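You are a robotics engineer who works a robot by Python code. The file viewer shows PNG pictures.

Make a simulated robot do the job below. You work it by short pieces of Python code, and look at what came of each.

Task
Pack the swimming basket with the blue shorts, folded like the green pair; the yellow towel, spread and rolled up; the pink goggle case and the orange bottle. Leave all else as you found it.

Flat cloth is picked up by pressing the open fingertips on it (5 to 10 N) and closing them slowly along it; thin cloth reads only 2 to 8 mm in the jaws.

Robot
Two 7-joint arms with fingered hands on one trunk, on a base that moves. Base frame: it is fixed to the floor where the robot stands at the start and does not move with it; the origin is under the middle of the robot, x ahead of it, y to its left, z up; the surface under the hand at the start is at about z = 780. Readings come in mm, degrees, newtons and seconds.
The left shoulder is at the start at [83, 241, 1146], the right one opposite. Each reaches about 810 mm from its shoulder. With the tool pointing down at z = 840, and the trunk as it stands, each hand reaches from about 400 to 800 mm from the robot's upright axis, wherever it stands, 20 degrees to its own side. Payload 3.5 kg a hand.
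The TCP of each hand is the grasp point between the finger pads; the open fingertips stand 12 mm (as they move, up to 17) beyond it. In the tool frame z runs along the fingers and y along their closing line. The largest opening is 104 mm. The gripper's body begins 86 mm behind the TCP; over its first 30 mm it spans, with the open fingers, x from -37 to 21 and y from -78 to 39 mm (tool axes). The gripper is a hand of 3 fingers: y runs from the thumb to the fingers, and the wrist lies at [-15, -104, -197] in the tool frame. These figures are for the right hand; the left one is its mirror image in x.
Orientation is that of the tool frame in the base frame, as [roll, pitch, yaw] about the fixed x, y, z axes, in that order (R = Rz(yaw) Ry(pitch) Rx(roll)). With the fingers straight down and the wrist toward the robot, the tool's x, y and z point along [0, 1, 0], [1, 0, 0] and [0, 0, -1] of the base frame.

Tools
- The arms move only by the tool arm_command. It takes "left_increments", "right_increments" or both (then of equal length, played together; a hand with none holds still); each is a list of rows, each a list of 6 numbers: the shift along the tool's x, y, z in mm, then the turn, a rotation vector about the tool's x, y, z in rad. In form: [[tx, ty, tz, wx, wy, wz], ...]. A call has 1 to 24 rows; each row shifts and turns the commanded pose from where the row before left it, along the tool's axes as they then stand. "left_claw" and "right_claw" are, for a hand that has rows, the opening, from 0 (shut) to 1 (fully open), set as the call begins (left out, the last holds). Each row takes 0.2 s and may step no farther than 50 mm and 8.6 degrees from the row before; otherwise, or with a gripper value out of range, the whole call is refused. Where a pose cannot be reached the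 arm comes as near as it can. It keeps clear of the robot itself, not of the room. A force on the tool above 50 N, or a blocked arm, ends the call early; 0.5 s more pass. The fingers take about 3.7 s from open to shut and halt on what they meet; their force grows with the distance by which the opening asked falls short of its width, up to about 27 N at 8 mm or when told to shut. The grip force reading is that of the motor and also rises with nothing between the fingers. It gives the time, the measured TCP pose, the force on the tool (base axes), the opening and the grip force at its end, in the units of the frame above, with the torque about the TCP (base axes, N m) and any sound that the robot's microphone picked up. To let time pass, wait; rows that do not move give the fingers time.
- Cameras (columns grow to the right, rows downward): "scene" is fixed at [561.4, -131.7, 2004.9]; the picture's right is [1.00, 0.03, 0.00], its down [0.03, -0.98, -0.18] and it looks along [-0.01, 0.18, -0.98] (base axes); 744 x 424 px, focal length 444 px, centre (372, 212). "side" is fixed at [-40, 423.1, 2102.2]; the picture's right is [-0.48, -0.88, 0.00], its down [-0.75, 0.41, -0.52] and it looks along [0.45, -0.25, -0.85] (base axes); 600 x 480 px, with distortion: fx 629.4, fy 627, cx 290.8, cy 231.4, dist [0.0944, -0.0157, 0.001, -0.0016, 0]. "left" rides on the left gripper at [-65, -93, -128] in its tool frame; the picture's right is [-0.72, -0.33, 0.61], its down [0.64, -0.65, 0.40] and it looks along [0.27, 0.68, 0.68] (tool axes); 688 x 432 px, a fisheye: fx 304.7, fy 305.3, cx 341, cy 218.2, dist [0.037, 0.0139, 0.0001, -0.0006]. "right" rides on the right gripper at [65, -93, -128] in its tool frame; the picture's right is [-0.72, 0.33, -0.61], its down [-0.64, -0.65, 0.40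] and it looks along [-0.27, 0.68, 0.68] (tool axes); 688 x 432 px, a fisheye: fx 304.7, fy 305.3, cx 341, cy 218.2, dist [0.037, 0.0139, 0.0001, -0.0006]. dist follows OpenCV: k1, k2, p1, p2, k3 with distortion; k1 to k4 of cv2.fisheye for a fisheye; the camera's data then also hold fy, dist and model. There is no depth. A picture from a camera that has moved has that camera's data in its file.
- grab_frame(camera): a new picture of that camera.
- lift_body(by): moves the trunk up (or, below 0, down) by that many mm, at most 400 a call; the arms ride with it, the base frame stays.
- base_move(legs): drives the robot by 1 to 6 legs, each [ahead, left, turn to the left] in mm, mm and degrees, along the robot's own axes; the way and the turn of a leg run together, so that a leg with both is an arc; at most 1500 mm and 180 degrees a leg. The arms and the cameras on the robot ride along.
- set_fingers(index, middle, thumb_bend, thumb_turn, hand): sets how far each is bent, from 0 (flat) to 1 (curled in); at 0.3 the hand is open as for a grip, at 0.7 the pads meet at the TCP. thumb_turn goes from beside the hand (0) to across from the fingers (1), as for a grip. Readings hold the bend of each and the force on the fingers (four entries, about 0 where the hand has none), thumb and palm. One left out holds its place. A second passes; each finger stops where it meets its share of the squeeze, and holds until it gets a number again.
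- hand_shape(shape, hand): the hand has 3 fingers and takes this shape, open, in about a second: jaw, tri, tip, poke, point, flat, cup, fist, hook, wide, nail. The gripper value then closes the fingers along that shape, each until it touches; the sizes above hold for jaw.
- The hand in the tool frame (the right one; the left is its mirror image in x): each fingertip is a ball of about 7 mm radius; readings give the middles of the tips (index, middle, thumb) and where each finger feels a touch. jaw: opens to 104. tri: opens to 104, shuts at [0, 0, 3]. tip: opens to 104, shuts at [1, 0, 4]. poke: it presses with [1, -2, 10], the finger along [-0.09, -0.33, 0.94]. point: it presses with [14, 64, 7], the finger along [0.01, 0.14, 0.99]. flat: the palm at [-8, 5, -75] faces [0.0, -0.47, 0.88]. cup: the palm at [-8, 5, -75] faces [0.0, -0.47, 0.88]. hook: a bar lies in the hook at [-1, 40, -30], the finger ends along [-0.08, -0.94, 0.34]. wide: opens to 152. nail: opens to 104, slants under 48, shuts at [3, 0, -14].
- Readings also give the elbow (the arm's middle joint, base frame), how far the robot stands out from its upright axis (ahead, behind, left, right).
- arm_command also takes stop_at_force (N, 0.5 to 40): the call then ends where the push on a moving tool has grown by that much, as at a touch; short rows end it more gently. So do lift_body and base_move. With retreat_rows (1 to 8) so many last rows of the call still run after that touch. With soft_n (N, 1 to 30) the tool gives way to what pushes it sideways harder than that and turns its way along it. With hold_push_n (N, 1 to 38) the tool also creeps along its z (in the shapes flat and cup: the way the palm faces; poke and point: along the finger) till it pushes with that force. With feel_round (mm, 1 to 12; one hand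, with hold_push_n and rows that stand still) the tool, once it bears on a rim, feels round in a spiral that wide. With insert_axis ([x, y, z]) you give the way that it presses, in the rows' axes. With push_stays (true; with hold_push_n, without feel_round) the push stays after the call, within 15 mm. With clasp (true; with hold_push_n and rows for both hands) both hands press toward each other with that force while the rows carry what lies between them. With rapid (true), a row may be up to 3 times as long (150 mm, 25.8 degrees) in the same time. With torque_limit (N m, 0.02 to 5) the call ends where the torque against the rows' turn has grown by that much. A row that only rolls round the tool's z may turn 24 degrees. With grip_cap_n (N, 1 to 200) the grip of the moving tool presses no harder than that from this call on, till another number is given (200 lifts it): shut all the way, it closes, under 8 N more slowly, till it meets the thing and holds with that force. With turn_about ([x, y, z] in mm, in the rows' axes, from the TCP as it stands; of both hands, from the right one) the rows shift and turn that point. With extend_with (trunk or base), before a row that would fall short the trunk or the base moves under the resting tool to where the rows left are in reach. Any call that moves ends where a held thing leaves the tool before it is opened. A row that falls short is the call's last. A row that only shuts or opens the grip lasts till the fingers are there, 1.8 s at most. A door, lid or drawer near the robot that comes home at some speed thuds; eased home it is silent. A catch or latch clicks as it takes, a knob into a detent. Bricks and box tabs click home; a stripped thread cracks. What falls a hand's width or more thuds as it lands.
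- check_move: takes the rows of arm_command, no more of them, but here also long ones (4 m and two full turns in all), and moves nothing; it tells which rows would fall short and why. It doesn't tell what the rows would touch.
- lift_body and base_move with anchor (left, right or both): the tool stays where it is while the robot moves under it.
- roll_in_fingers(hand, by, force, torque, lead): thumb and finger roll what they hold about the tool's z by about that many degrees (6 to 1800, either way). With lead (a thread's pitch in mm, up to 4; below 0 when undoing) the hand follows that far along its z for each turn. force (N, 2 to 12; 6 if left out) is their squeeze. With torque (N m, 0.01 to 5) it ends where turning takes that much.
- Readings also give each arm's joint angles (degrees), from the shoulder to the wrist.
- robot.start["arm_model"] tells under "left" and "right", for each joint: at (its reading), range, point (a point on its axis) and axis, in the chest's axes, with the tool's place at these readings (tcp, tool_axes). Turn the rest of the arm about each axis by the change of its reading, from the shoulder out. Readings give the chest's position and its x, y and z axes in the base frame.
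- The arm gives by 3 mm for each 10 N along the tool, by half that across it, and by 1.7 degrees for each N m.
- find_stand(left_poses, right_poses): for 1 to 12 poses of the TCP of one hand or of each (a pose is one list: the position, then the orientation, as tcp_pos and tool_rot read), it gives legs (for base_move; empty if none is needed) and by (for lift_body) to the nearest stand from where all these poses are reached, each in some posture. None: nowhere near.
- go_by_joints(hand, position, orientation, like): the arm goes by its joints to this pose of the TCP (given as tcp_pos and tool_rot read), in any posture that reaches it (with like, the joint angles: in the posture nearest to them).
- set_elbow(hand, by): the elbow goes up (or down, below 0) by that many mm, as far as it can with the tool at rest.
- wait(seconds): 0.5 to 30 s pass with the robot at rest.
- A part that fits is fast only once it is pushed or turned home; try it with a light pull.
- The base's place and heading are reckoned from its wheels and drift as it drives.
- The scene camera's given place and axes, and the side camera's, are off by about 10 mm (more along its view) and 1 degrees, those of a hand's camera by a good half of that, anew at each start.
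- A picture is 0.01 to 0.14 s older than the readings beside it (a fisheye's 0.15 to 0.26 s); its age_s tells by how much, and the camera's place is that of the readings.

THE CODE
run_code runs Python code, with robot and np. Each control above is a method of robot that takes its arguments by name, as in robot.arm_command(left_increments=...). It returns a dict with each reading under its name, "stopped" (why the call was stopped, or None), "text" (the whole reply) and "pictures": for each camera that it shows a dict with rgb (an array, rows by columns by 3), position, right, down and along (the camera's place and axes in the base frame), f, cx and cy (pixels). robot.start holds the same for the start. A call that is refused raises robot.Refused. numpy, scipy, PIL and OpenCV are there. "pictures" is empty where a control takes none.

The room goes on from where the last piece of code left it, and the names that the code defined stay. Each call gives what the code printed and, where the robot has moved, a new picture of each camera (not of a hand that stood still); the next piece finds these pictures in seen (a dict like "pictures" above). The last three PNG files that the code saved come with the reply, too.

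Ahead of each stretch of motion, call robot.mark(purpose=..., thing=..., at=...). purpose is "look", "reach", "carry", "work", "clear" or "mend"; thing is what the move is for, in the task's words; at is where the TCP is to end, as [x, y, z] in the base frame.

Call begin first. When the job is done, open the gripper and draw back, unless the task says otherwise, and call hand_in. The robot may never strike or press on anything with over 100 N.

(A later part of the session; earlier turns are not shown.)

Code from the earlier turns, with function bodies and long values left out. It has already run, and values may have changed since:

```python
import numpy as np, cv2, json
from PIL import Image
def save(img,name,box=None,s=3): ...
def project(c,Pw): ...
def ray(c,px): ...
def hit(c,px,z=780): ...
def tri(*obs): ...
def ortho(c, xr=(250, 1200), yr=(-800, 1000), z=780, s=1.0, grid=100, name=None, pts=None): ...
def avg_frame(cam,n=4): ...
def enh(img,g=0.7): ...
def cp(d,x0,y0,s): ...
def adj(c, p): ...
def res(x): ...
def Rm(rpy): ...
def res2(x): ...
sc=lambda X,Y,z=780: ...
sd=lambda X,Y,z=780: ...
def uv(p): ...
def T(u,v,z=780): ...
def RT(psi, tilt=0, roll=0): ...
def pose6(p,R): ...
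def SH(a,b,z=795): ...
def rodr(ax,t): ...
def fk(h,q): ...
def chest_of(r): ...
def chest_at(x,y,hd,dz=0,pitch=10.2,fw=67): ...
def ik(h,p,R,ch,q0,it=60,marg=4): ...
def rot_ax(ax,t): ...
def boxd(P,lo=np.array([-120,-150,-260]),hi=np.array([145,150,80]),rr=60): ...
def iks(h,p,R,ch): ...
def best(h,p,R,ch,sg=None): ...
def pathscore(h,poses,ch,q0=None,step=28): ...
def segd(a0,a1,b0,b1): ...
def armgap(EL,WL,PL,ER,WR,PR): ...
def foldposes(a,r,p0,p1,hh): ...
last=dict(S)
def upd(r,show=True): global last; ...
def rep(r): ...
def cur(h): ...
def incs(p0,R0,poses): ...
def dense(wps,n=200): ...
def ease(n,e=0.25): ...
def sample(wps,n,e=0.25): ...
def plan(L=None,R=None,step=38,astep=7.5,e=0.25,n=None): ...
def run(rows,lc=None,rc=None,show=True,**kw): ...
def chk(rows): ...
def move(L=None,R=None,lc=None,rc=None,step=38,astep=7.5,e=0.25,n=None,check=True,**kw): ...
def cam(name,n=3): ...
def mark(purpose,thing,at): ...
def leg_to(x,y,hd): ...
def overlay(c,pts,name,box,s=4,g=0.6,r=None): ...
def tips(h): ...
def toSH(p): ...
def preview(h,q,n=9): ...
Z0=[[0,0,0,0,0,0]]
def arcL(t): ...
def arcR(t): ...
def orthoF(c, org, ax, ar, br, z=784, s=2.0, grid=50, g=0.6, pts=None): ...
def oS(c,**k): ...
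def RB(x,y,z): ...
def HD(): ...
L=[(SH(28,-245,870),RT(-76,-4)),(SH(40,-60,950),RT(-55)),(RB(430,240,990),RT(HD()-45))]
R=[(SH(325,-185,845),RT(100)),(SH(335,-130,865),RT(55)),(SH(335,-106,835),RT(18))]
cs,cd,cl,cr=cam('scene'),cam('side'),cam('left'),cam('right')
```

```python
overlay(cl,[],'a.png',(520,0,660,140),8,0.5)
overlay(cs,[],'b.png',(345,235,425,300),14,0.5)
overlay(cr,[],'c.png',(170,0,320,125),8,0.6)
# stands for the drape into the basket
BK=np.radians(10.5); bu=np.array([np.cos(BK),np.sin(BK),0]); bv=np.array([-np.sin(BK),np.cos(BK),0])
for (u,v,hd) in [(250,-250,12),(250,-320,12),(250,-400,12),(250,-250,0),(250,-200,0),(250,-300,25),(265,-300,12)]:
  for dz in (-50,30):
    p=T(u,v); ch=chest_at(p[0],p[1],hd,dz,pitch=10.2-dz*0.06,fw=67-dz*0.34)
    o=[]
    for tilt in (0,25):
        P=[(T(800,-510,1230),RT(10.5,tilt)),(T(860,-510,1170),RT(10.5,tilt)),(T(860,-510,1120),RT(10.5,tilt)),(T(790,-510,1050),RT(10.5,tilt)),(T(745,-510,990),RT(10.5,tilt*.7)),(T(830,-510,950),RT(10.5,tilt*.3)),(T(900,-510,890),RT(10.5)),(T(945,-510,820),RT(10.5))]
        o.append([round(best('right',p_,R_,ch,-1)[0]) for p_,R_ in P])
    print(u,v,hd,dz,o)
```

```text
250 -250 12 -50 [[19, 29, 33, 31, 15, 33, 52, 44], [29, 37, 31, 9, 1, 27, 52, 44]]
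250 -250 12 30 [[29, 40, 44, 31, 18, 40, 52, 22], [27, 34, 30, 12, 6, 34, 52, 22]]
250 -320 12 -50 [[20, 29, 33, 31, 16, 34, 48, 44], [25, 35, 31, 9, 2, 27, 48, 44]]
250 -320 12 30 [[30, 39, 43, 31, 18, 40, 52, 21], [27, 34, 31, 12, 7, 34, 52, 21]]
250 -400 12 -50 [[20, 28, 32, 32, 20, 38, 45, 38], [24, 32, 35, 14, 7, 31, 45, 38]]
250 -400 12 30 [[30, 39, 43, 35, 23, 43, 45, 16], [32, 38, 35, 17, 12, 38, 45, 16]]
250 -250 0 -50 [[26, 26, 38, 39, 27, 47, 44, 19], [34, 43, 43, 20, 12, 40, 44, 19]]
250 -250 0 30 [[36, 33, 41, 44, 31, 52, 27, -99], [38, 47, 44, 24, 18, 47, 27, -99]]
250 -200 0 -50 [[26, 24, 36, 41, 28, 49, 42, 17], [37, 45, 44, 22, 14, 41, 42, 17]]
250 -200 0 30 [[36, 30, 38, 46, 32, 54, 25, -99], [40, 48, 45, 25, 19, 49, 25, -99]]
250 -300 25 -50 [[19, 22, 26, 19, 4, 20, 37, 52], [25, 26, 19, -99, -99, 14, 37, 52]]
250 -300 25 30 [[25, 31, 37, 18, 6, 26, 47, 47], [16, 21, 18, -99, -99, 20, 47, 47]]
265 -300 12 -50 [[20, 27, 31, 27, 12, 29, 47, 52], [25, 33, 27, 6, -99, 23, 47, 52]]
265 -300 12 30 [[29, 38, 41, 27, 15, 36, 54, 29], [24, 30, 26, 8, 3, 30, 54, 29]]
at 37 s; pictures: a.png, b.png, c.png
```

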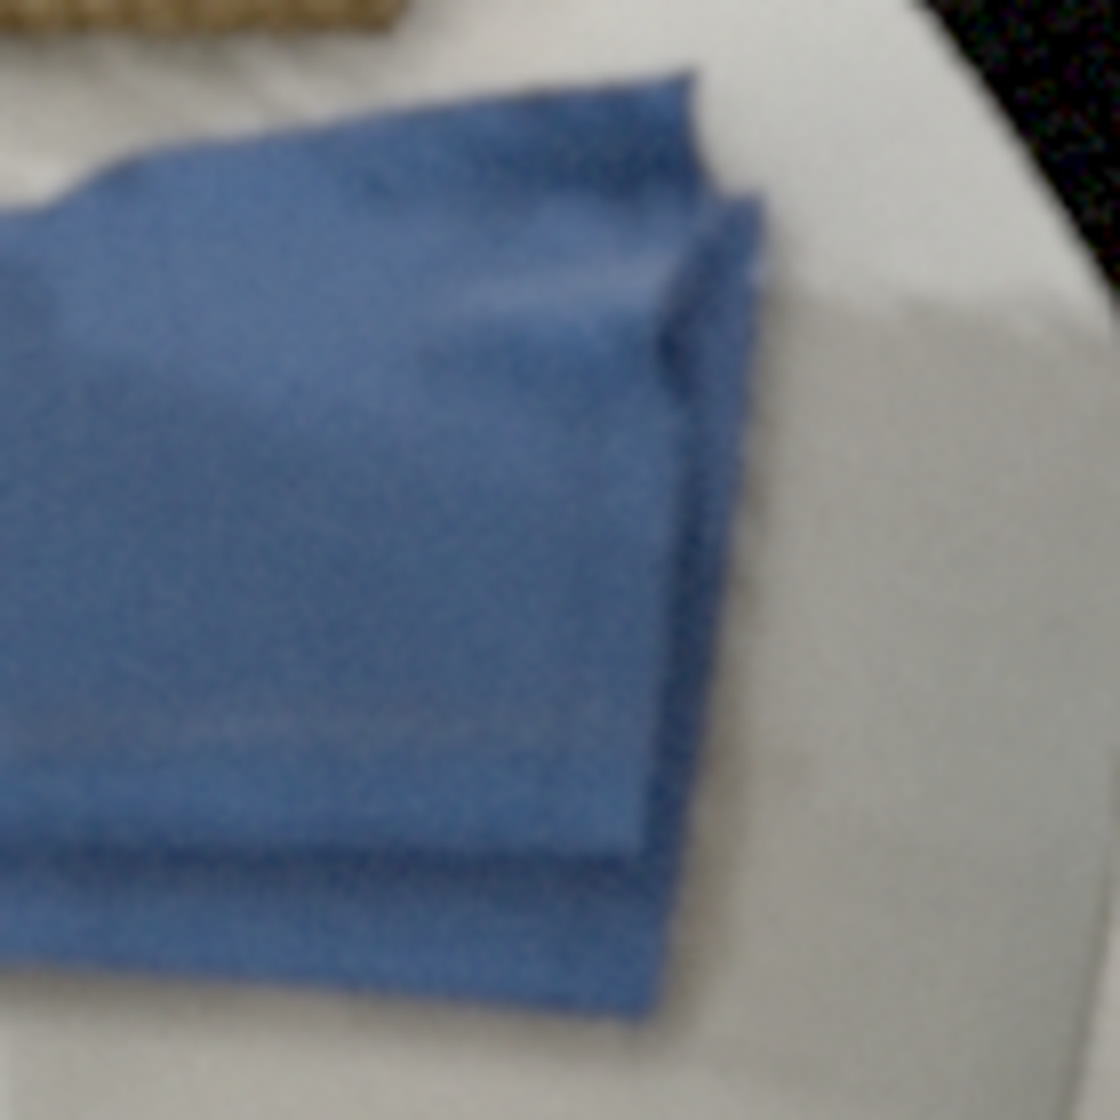

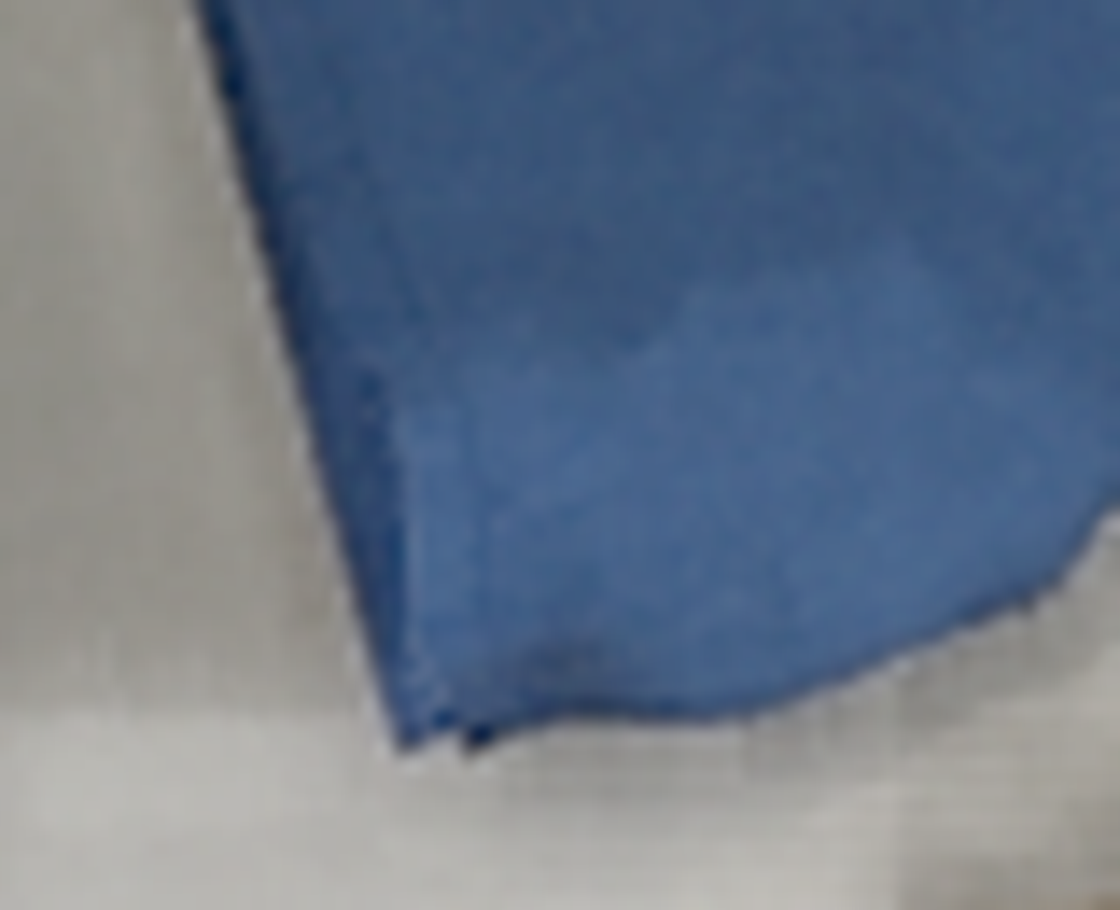

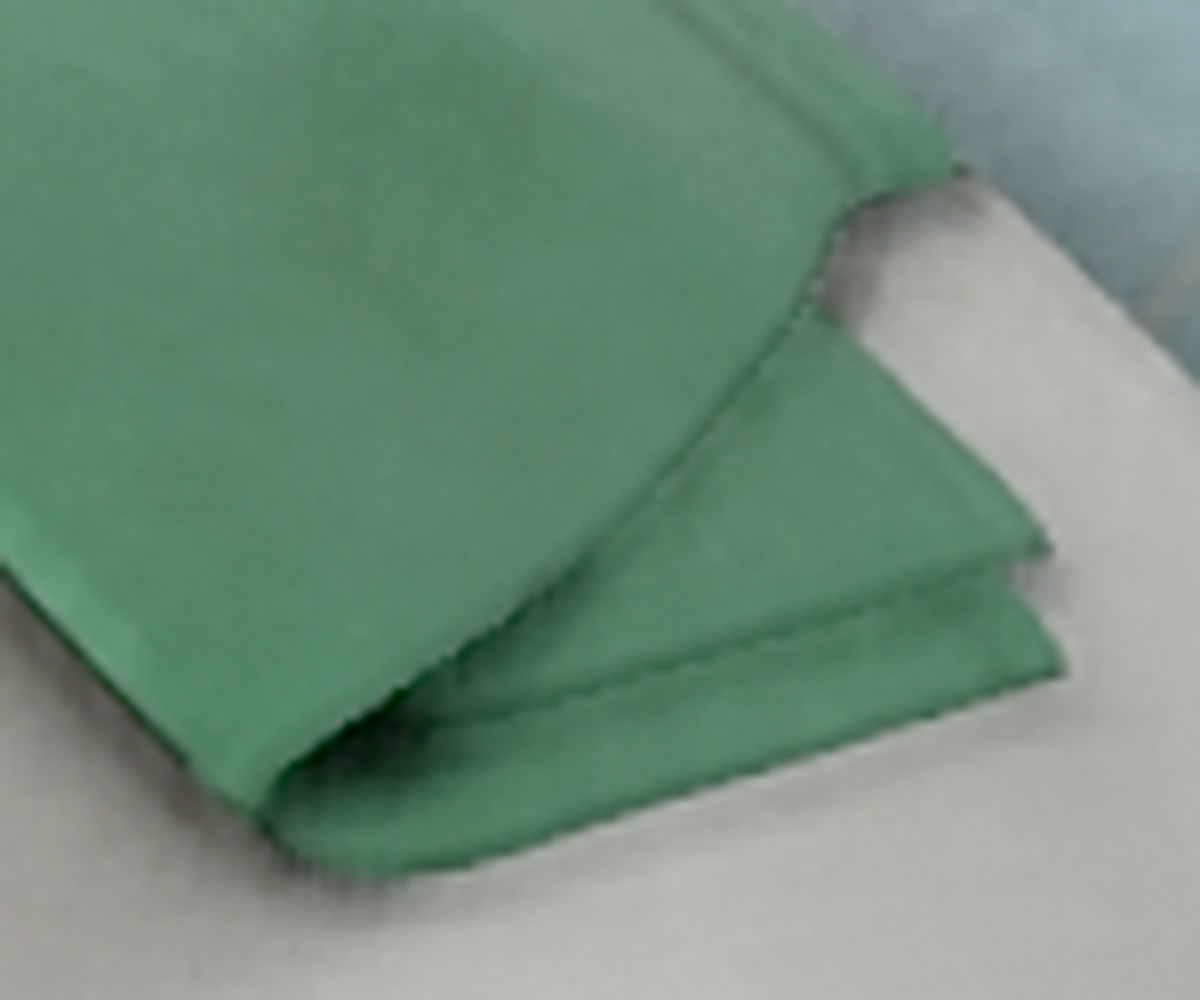

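```python
mark('reach','blue shorts',SH(337,-103,794))
r=move(R=[(SH(337,-103,800),RT(18))],step=15,check=False)
r=upd(robot.arm_command(right_increments=Z0*4,hold_push_n=7))
mark('work','blue shorts',SH(315,-103,794))
r=upd(robot.arm_command(right_increments=[[0,-2.2,0,0,0,0]]*10+Z0*4,right_claw=0,hold_push_n=7))
print(last['right_fingertips'])
cl,cr,cd=cam('left'),cam('right'),cam('side')
overlay(cl,[],'a.png',(340,0,480,130),8,0.5)
overlay(cr,[],'b.png',(150,130,450,432),4,0.5)
overlay(cd,[],'c.png',(170,120,340,300),6,0.5)
```

```text
t 38.4 stopped: None
  left [488.6, 377.8, 987.4] [179.9, 0.4, 78.6] F [-0.4, -0.1, -0.8] open 25.8 grip 0.0 q [98.0, 77.0, -64.0, 132.0, 96.0, -70.0, 12.0]
  right [851.2, 116.1, 799.7] [179.9, 0.1, 107.9] F [-0.1, -0.6, -0.3] open 57.1 grip 0.1 q [83.0, 39.0, -83.0, 105.0, 37.0, -83.0, 84.0]
  >> right joints allow a turn about the tool's z of: [120.0, -150.0]
t 39.8 stopped: None
  left [488.1, 377.8, 987.3] [179.9, 0.4, 78.6] F [-0.8, -0.2, -0.2] open 25.8 grip 0.0 q [98.0, 77.0, -64.0, 132.0, 96.0, -70.0, 12.0]
  right [851.6, 116.7, 795.1] [-179.8, -0.1, 107.9] F [0.0, -0.1, 9.0] open 58.3 grip 0.0 q [83.0, 39.0, -83.0, 104.0, 37.0, -83.0, 84.0]
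  >> right joints allow a turn about the tool's z of: [120.0, -150.0]
t 43.1 stopped: None
  left [488.4, 377.9, 987.5] [179.8, 0.4, 78.6] F [-0.8, -0.1, -0.9] open 25.8 grip 0.1 q [98.0, 77.0, -64.0, 132.0, 96.0, -70.0, 12.0]
  right [830.9, 109.9, 795.6] [179.8, -0.1, 107.9] F [2.1, 0.8, 6.5] open 0.0 grip 26.9 q [82.0, 40.0, -83.0, 110.0, 35.0, -86.0, 86.0]
  >> right joints allow a turn about the tool's z of: [110.0, -210.0]
[[7.3, 2.0, 3.2], [-12.9, 1.1, 3.6], [-0.8, -13.0, 3.2]]
at 43 s; pictures: scene, right, side, a.png, b.png, c.png
```

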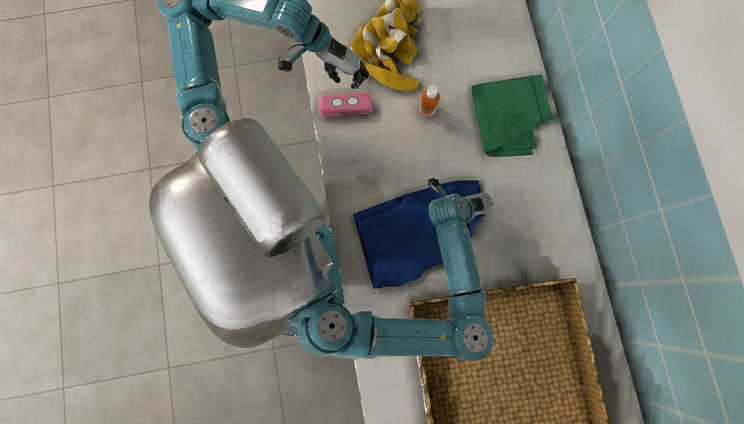

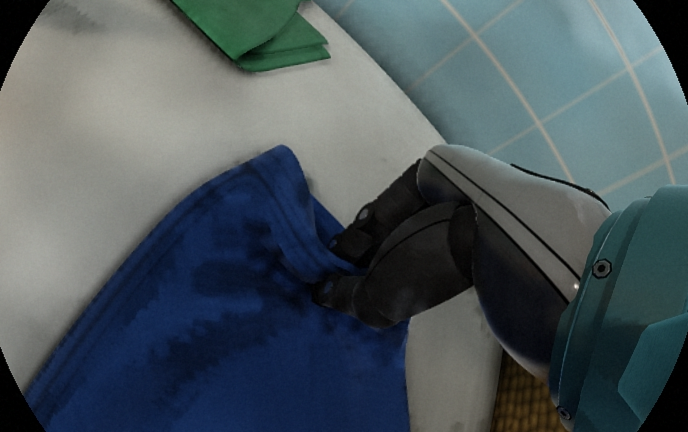

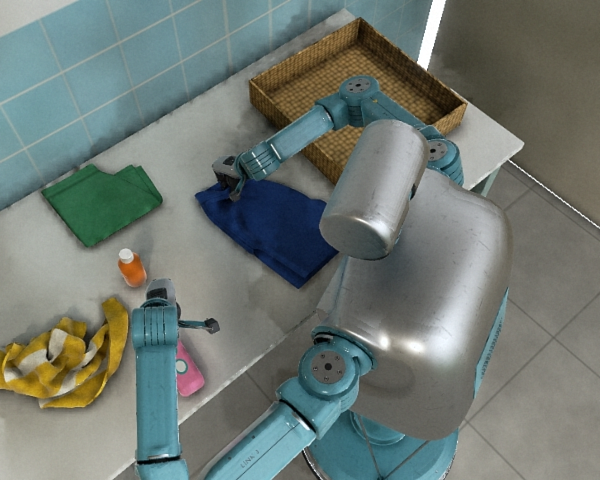

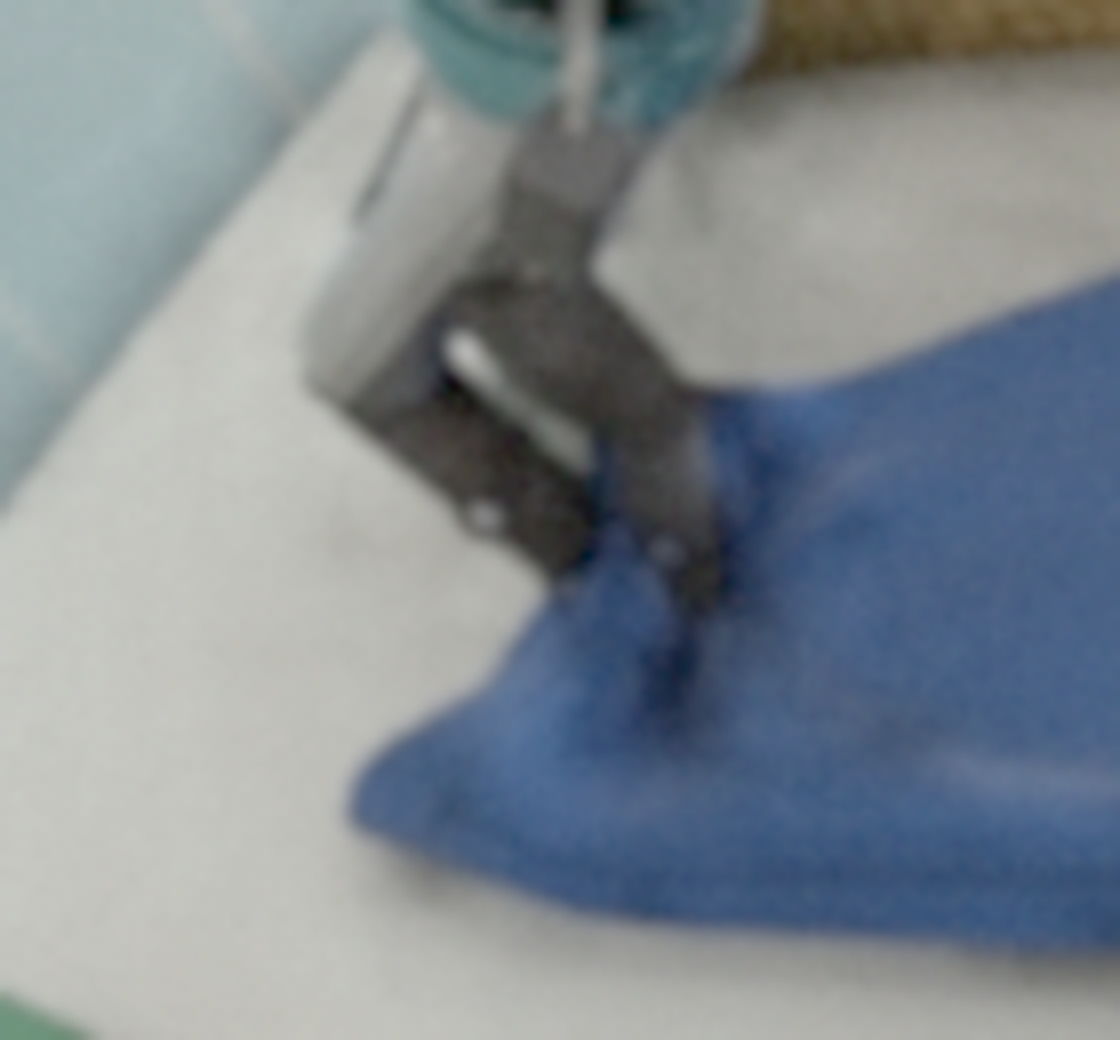

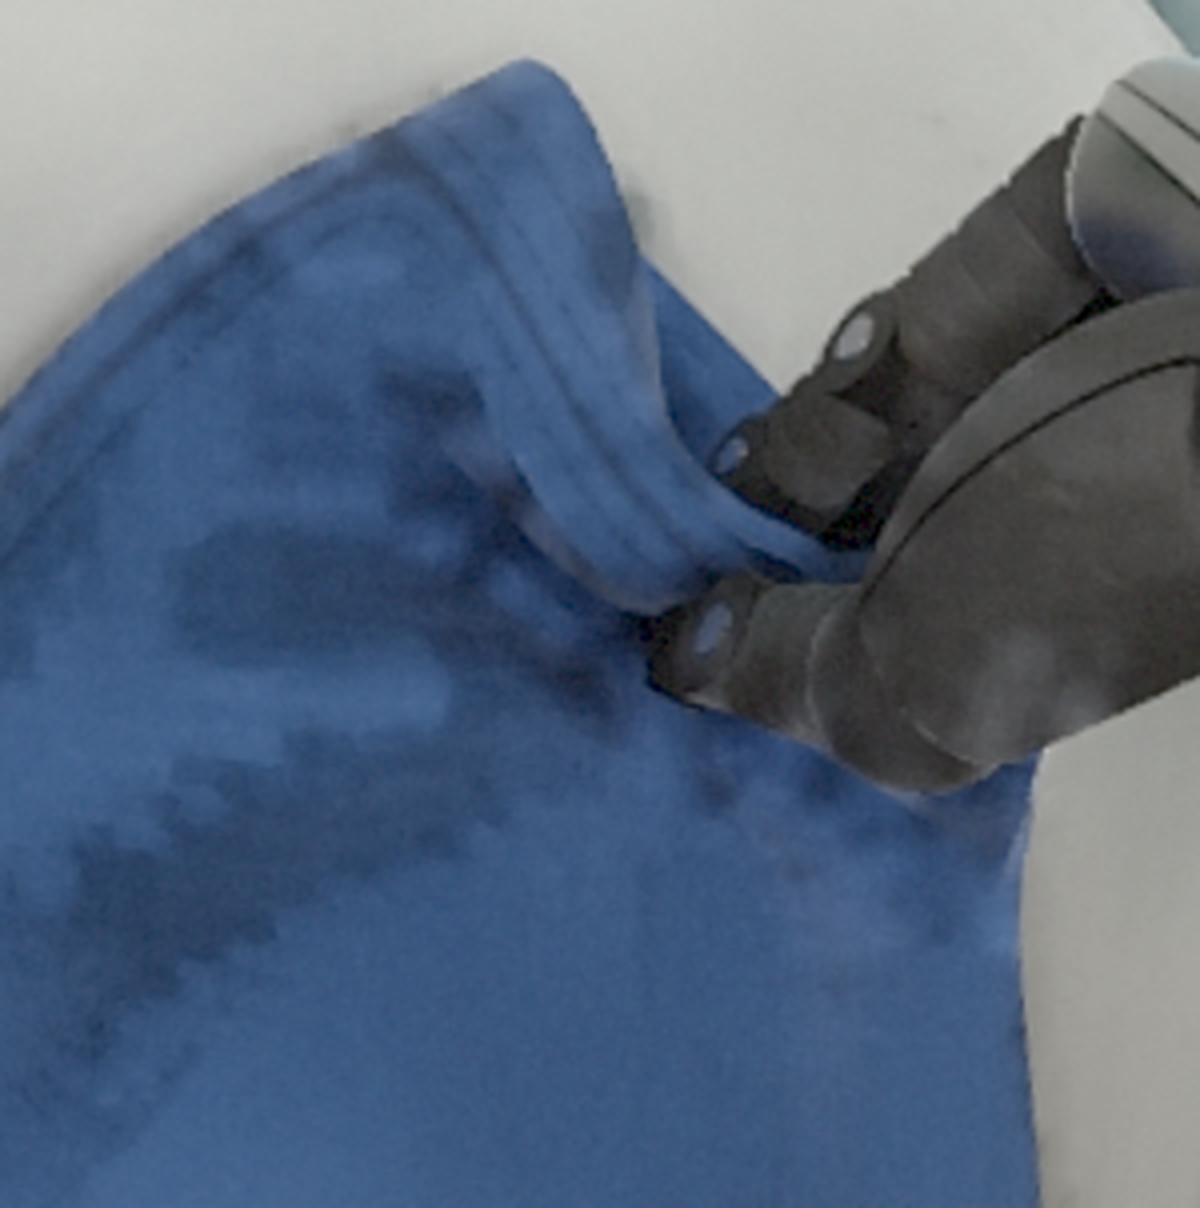

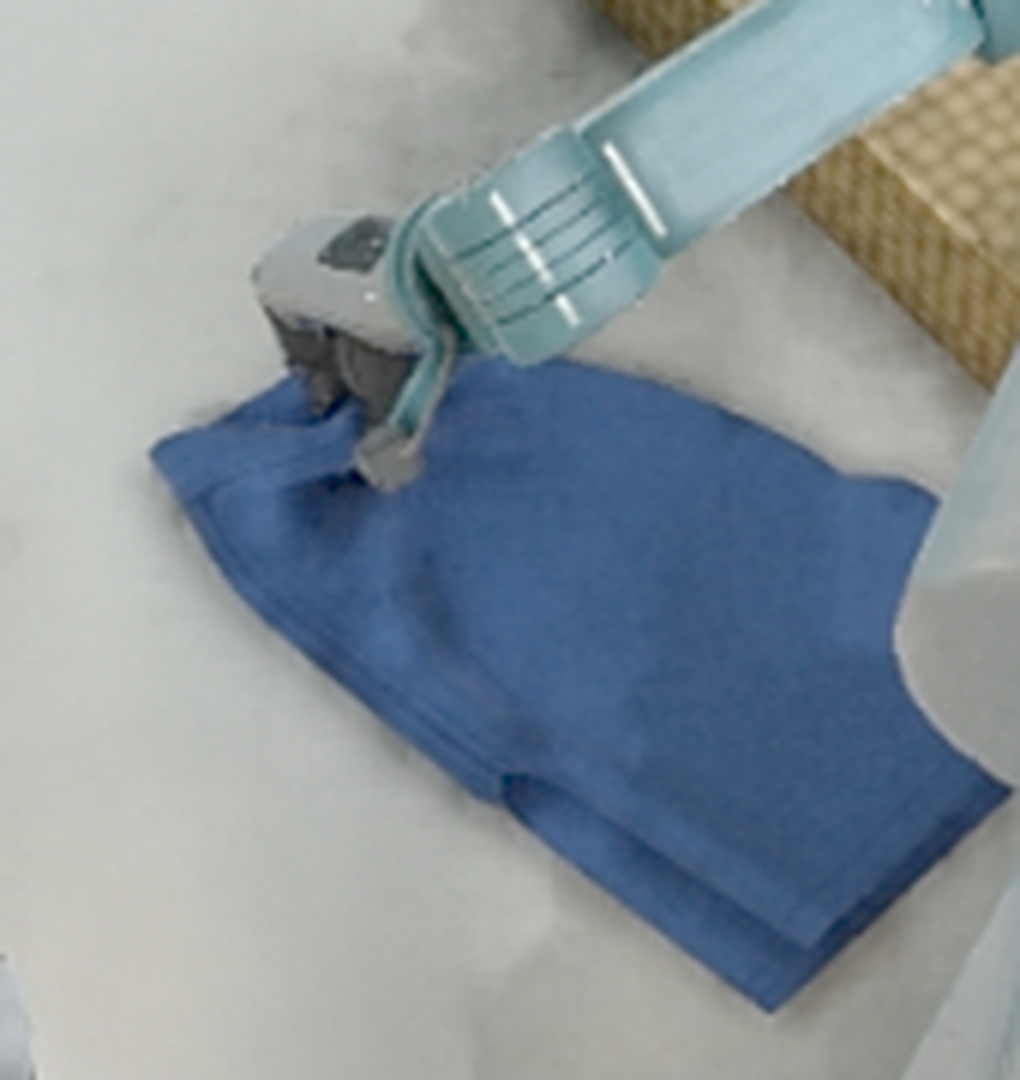

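```python
mark('carry','blue shorts',SH(310,-103,840))
r=move(R=[(SH(310,-103,840),RT(18))],step=12,check=False)
cl,cr,cd,cs=cam('left'),cam('right'),cam('side'),cam('scene')
overlay(cl,[],'a.png',(340,0,480,130),8,0.5)
overlay(cr,[],'b.png',(150,130,480,432),4,0.5)
overlay(cd,[],'c.png',(170,120,340,300),6,0.5)
```

```text
t 44.7 stopped: None
  left [488.6, 377.9, 987.4] [179.9, 0.4, 78.6] F [-0.8, -0.1, -0.6] open 25.8 grip 0.1 q [98.0, 77.0, -64.0, 132.0, 96.0, -70.0, 12.0]
  right [824.6, 107.4, 836.8] [180.0, 0.5, 107.8] F [-0.8, 0.1, -0.4] open 0.0 grip 27.0 q [85.0, 40.0, -80.0, 113.0, 40.0, -92.0, 85.0]
  >> right joints allow a turn about the tool's z of: [110.0, -220.0]
at 45 s; pictures: scene, right, side, a.png, b.png, c.png
```

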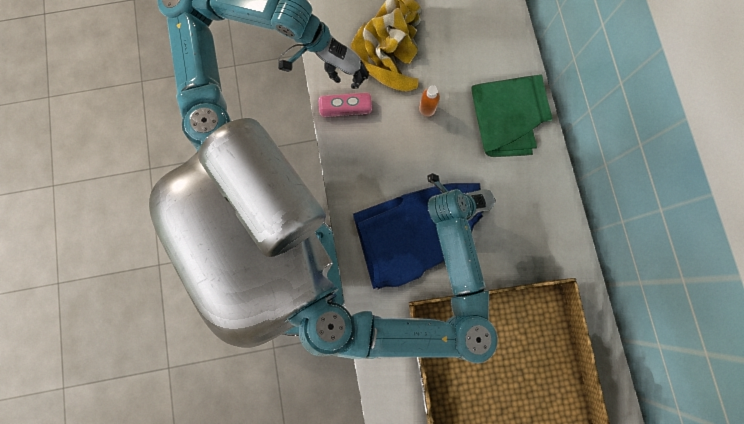

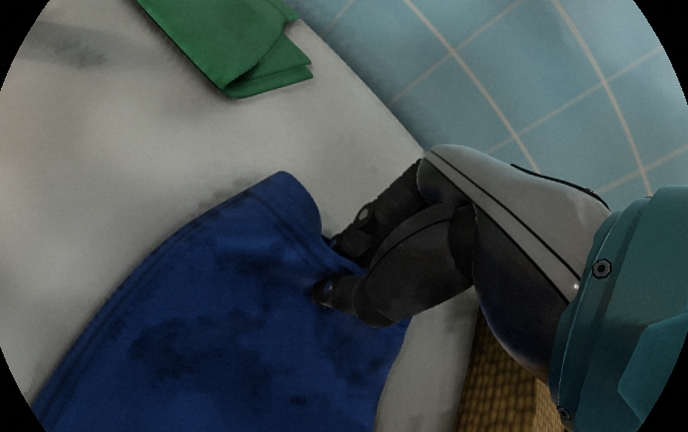

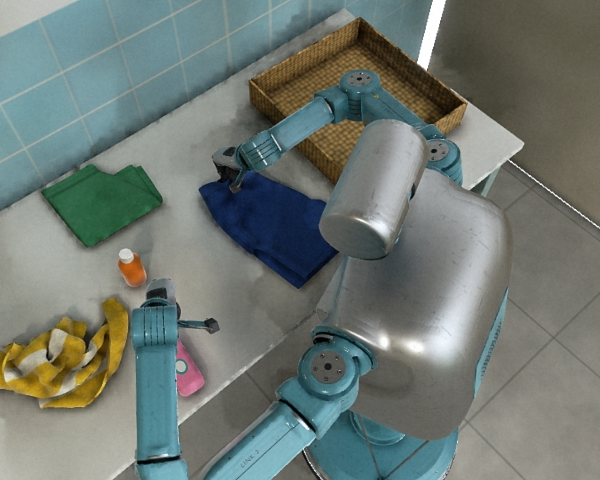

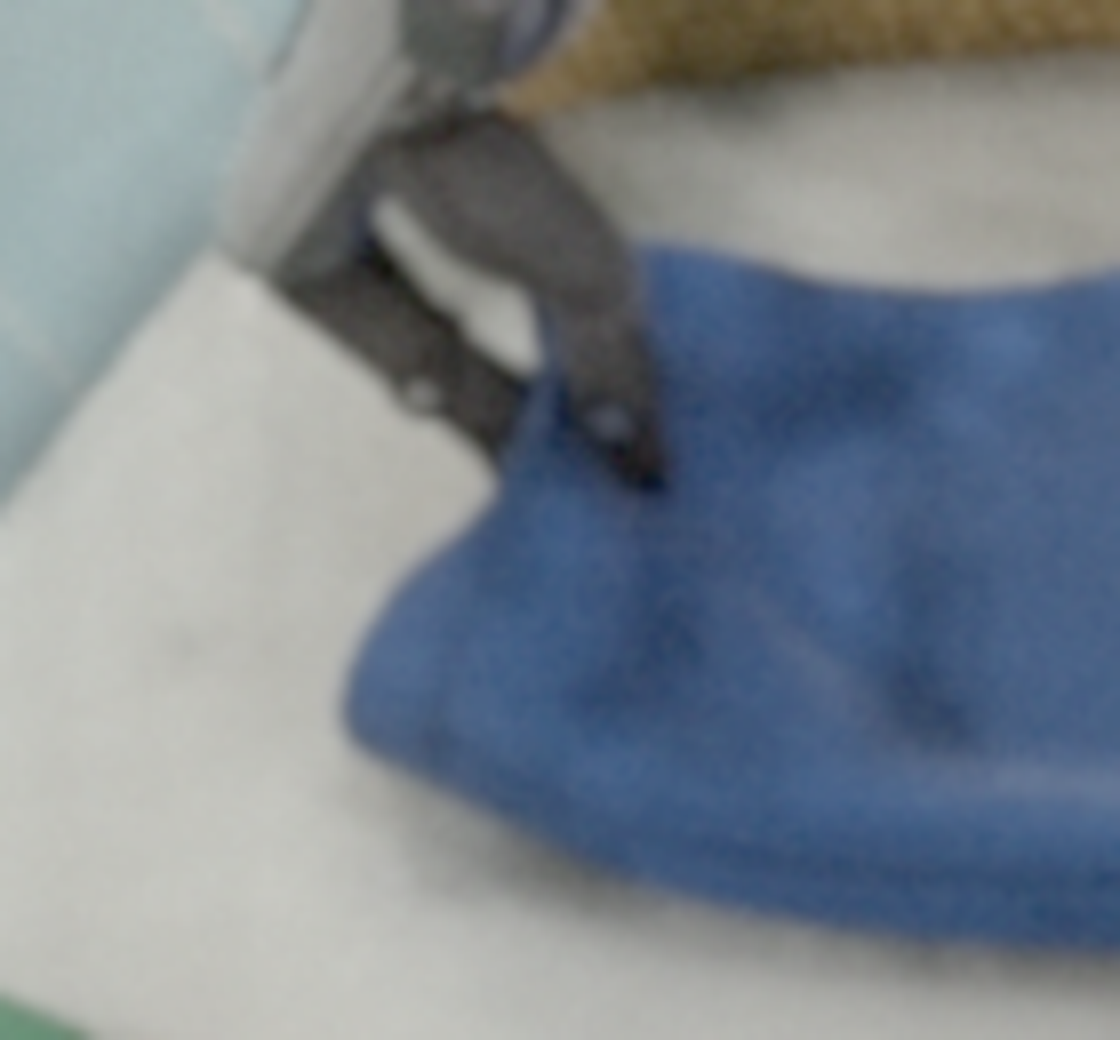

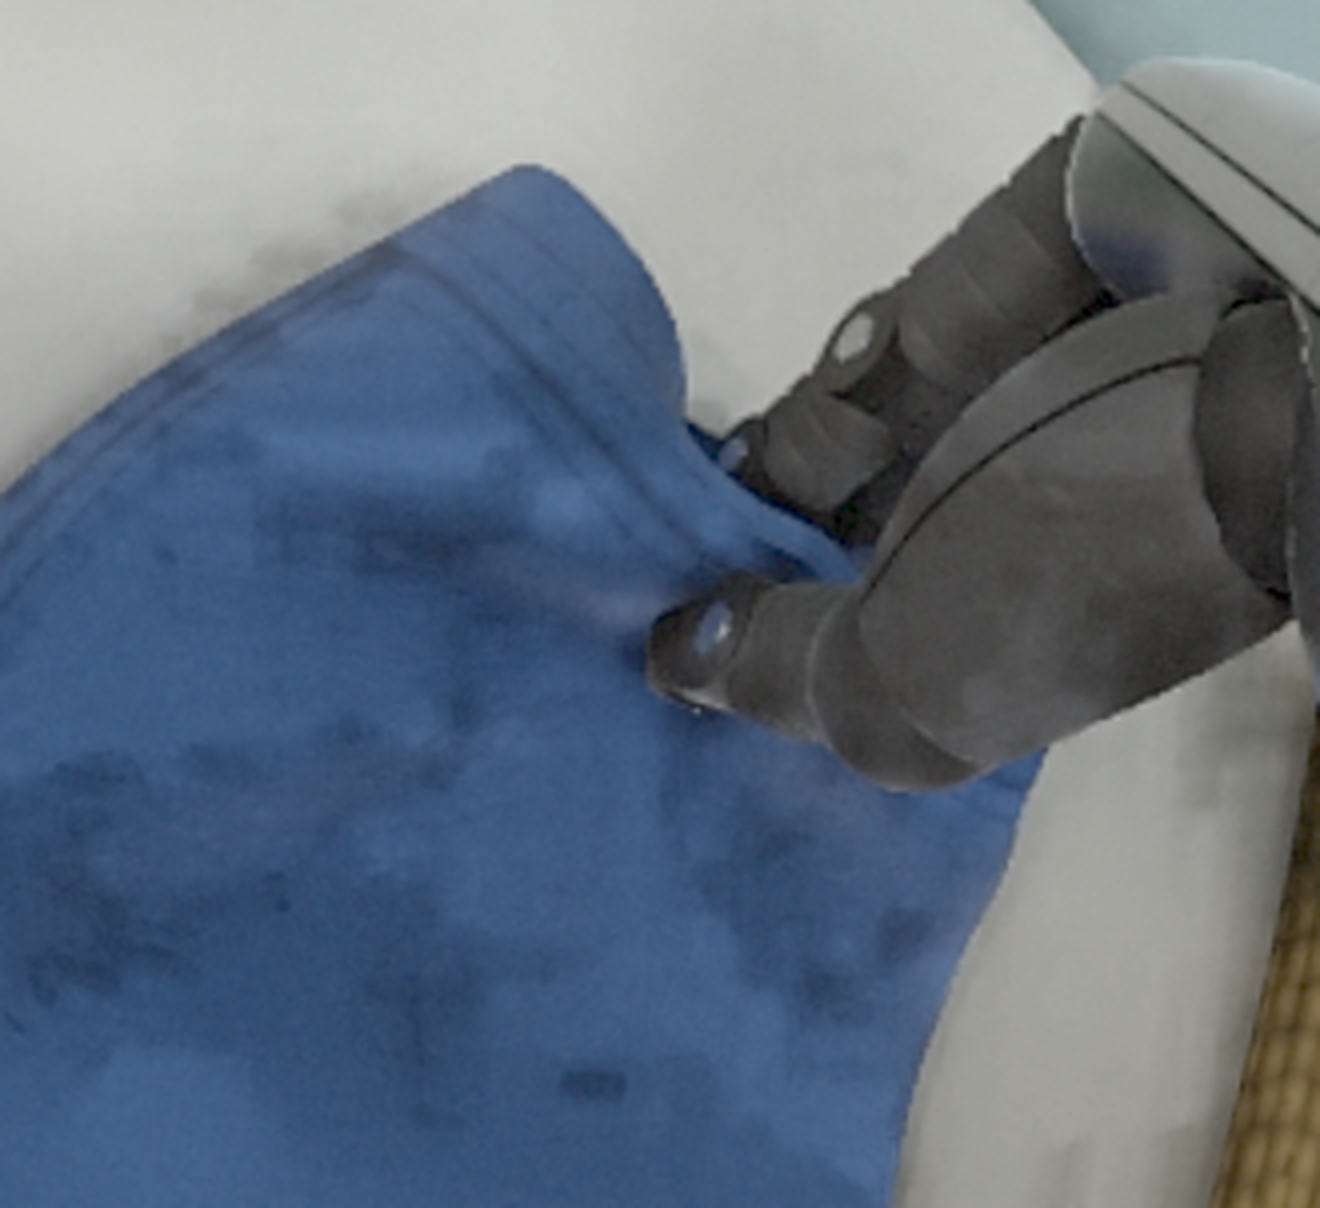

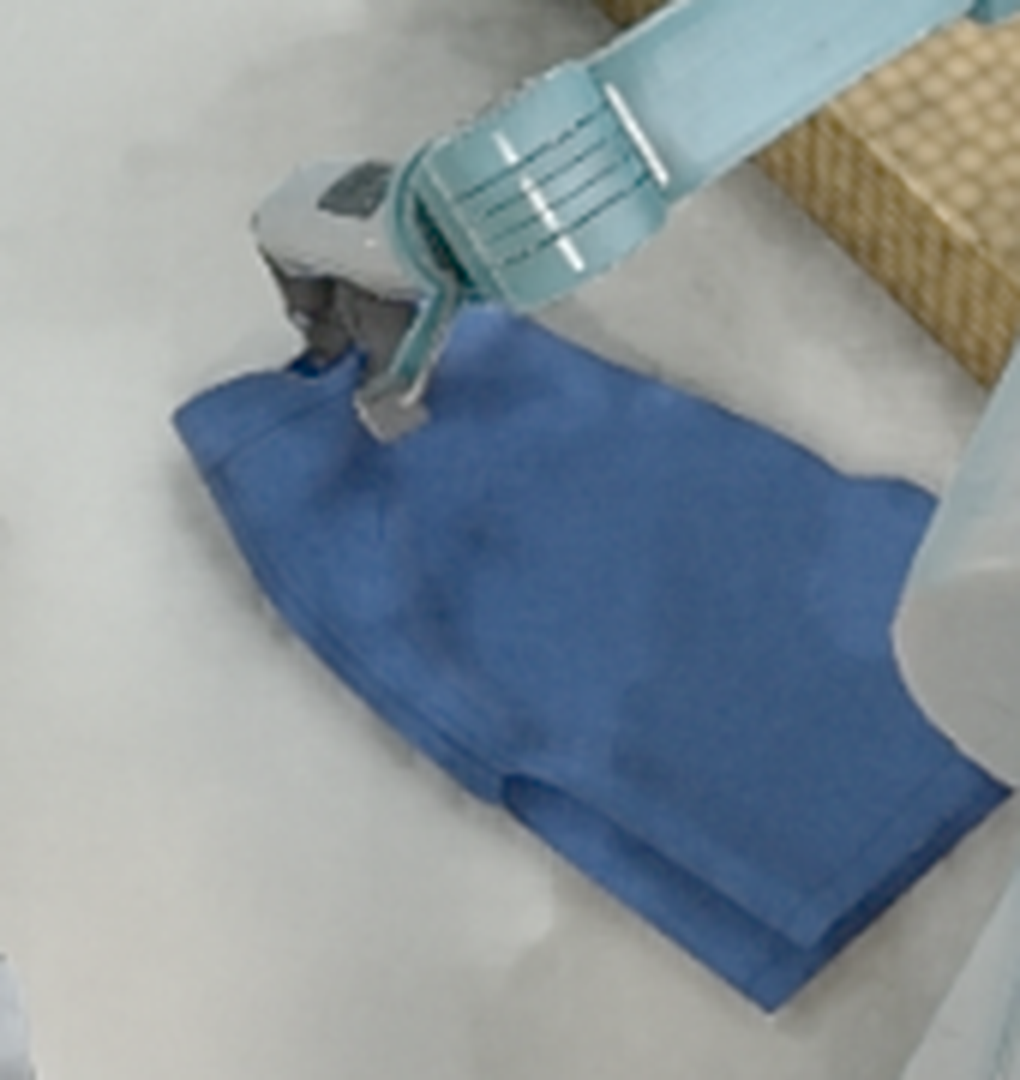

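```python
out=[SH(366,b,784) for b in range(-10,-145,-15)]+[SH(366,-142,784),SH(335,-142,784),SH(300,-161,784),SH(250,-185,784),SH(200,-199,784),SH(145,-209,784)]
overlay(cs,out,'a.png',(400,160,520,280),9,0.5)
overlay(cr,out,'b.png',(150,130,480,432),4,0.5)
overlay(cl,out,'c.png',(340,0,480,130),8,0.5)
```

```text
at 45 s; pictures: a.png, b.png, c.png
```

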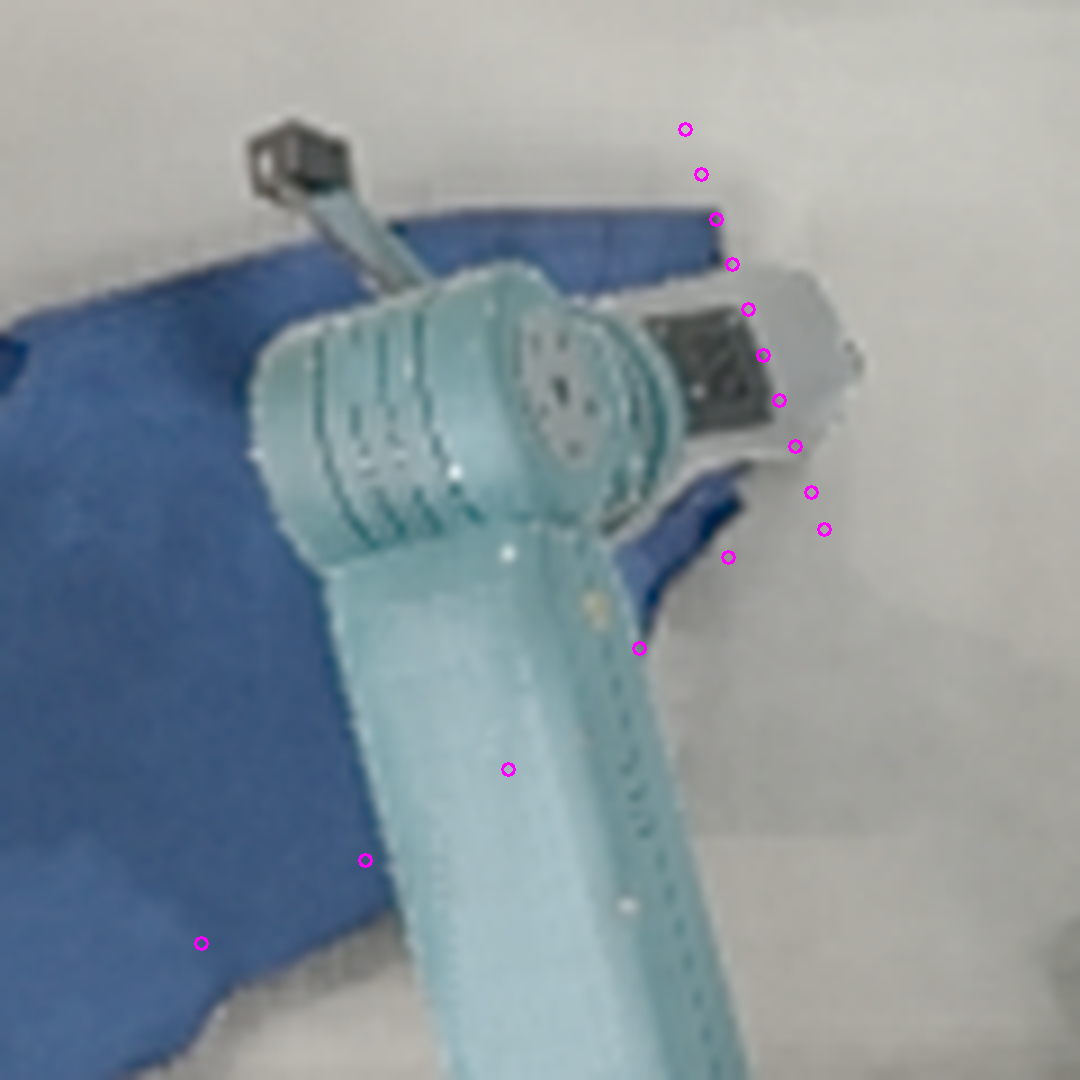

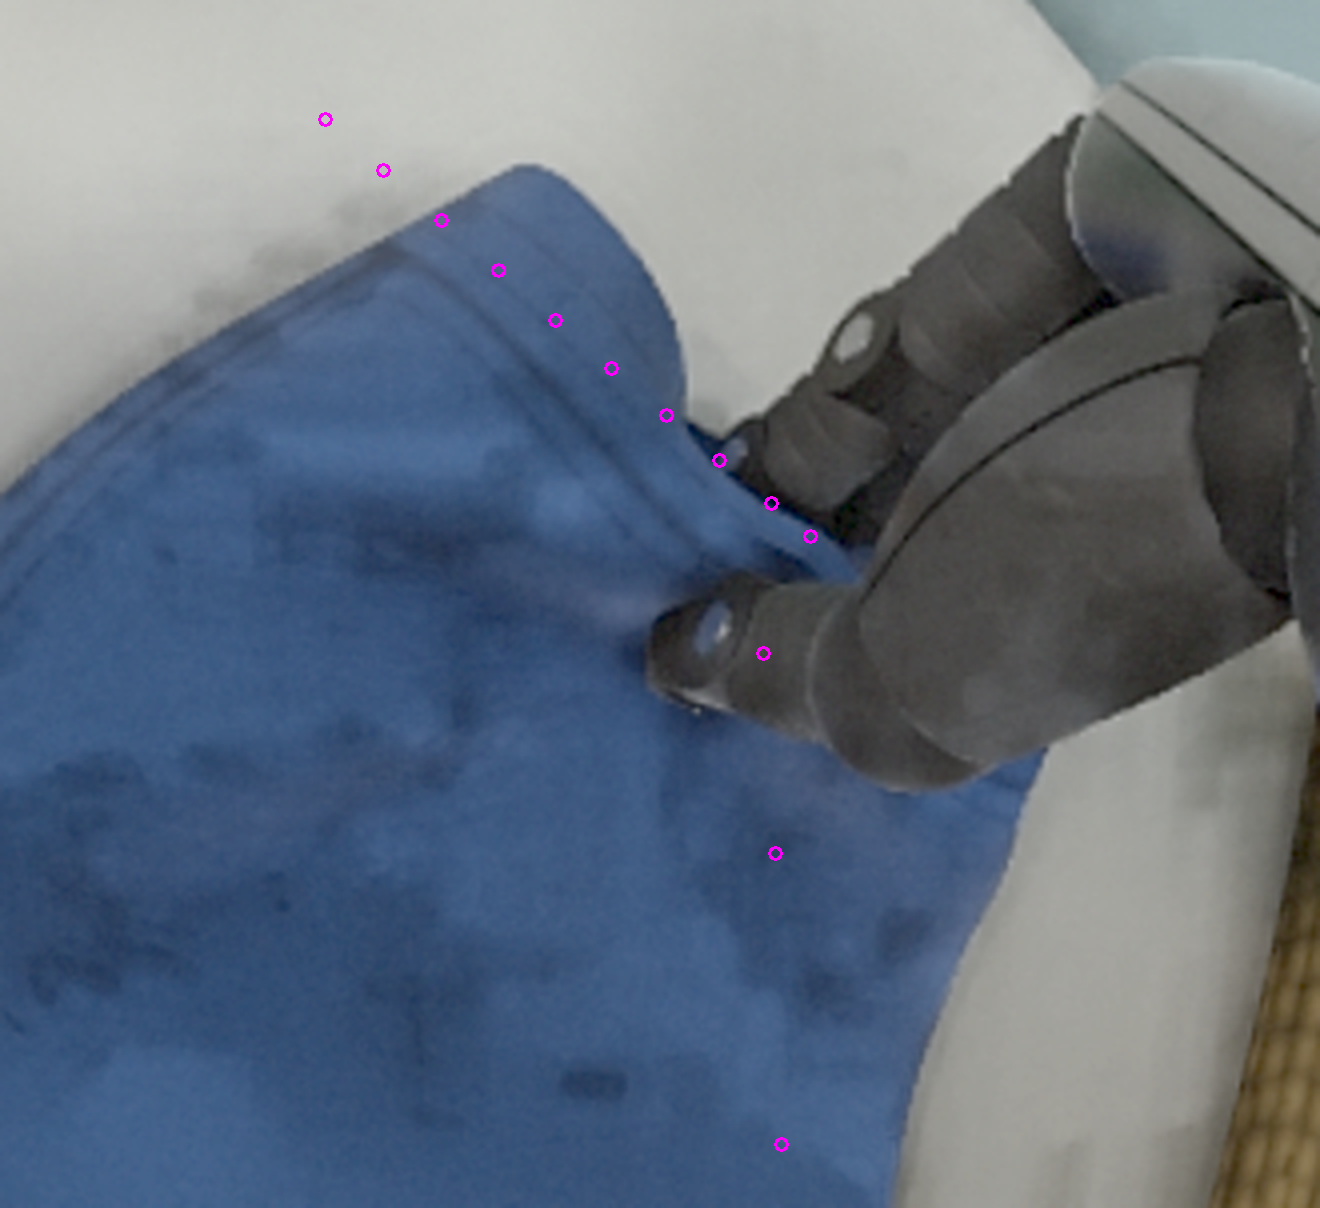

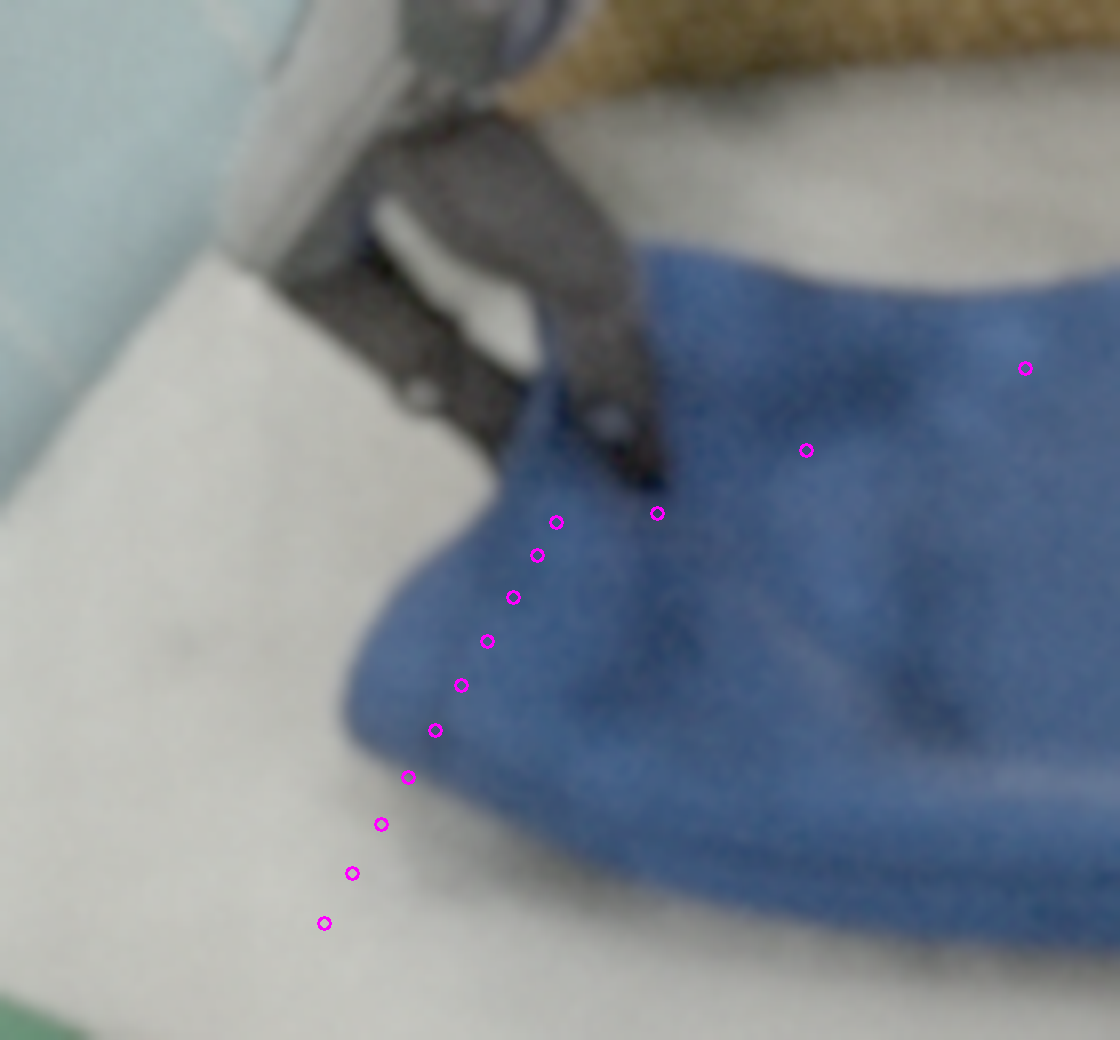

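```python
mark('carry','blue shorts',SH(260,-103,960))
r=move(R=[(SH(255,-103,960),RT(18))],step=25)
cl,cr,cd,cs=cam('left'),cam('right'),cam('side'),cam('scene')
overlay(cl,[],'a.png',(340,0,660,160),4.5,0.5)
overlay(cs,[],'b.png',(340,160,520,310),7,0.5)
overlay(cd,[],'c.png',(170,120,340,300),6,0.5)
```

```text
every row is in reach
t 46.5 stopped: None
  left [488.5, 377.8, 987.3] [179.9, 0.4, 78.6] F [-0.2, 0.2, -0.4] open 25.8 grip 0.0 q [98.0, 77.0, -64.0, 132.0, 96.0, -70.0, 12.0]
  right [773.2, 90.1, 960.1] [-179.9, -0.3, 107.9] F [-0.4, 0.1, -1.5] open 0.0 grip 26.5 q [102.0, 40.0, -76.0, 125.0, 59.0, -105.0, 91.0]
  >> right joints allow a turn about the tool's z of: [120.0, -240.0]
at 47 s; pictures: scene, right, side, a.png, b.png, c.png
```

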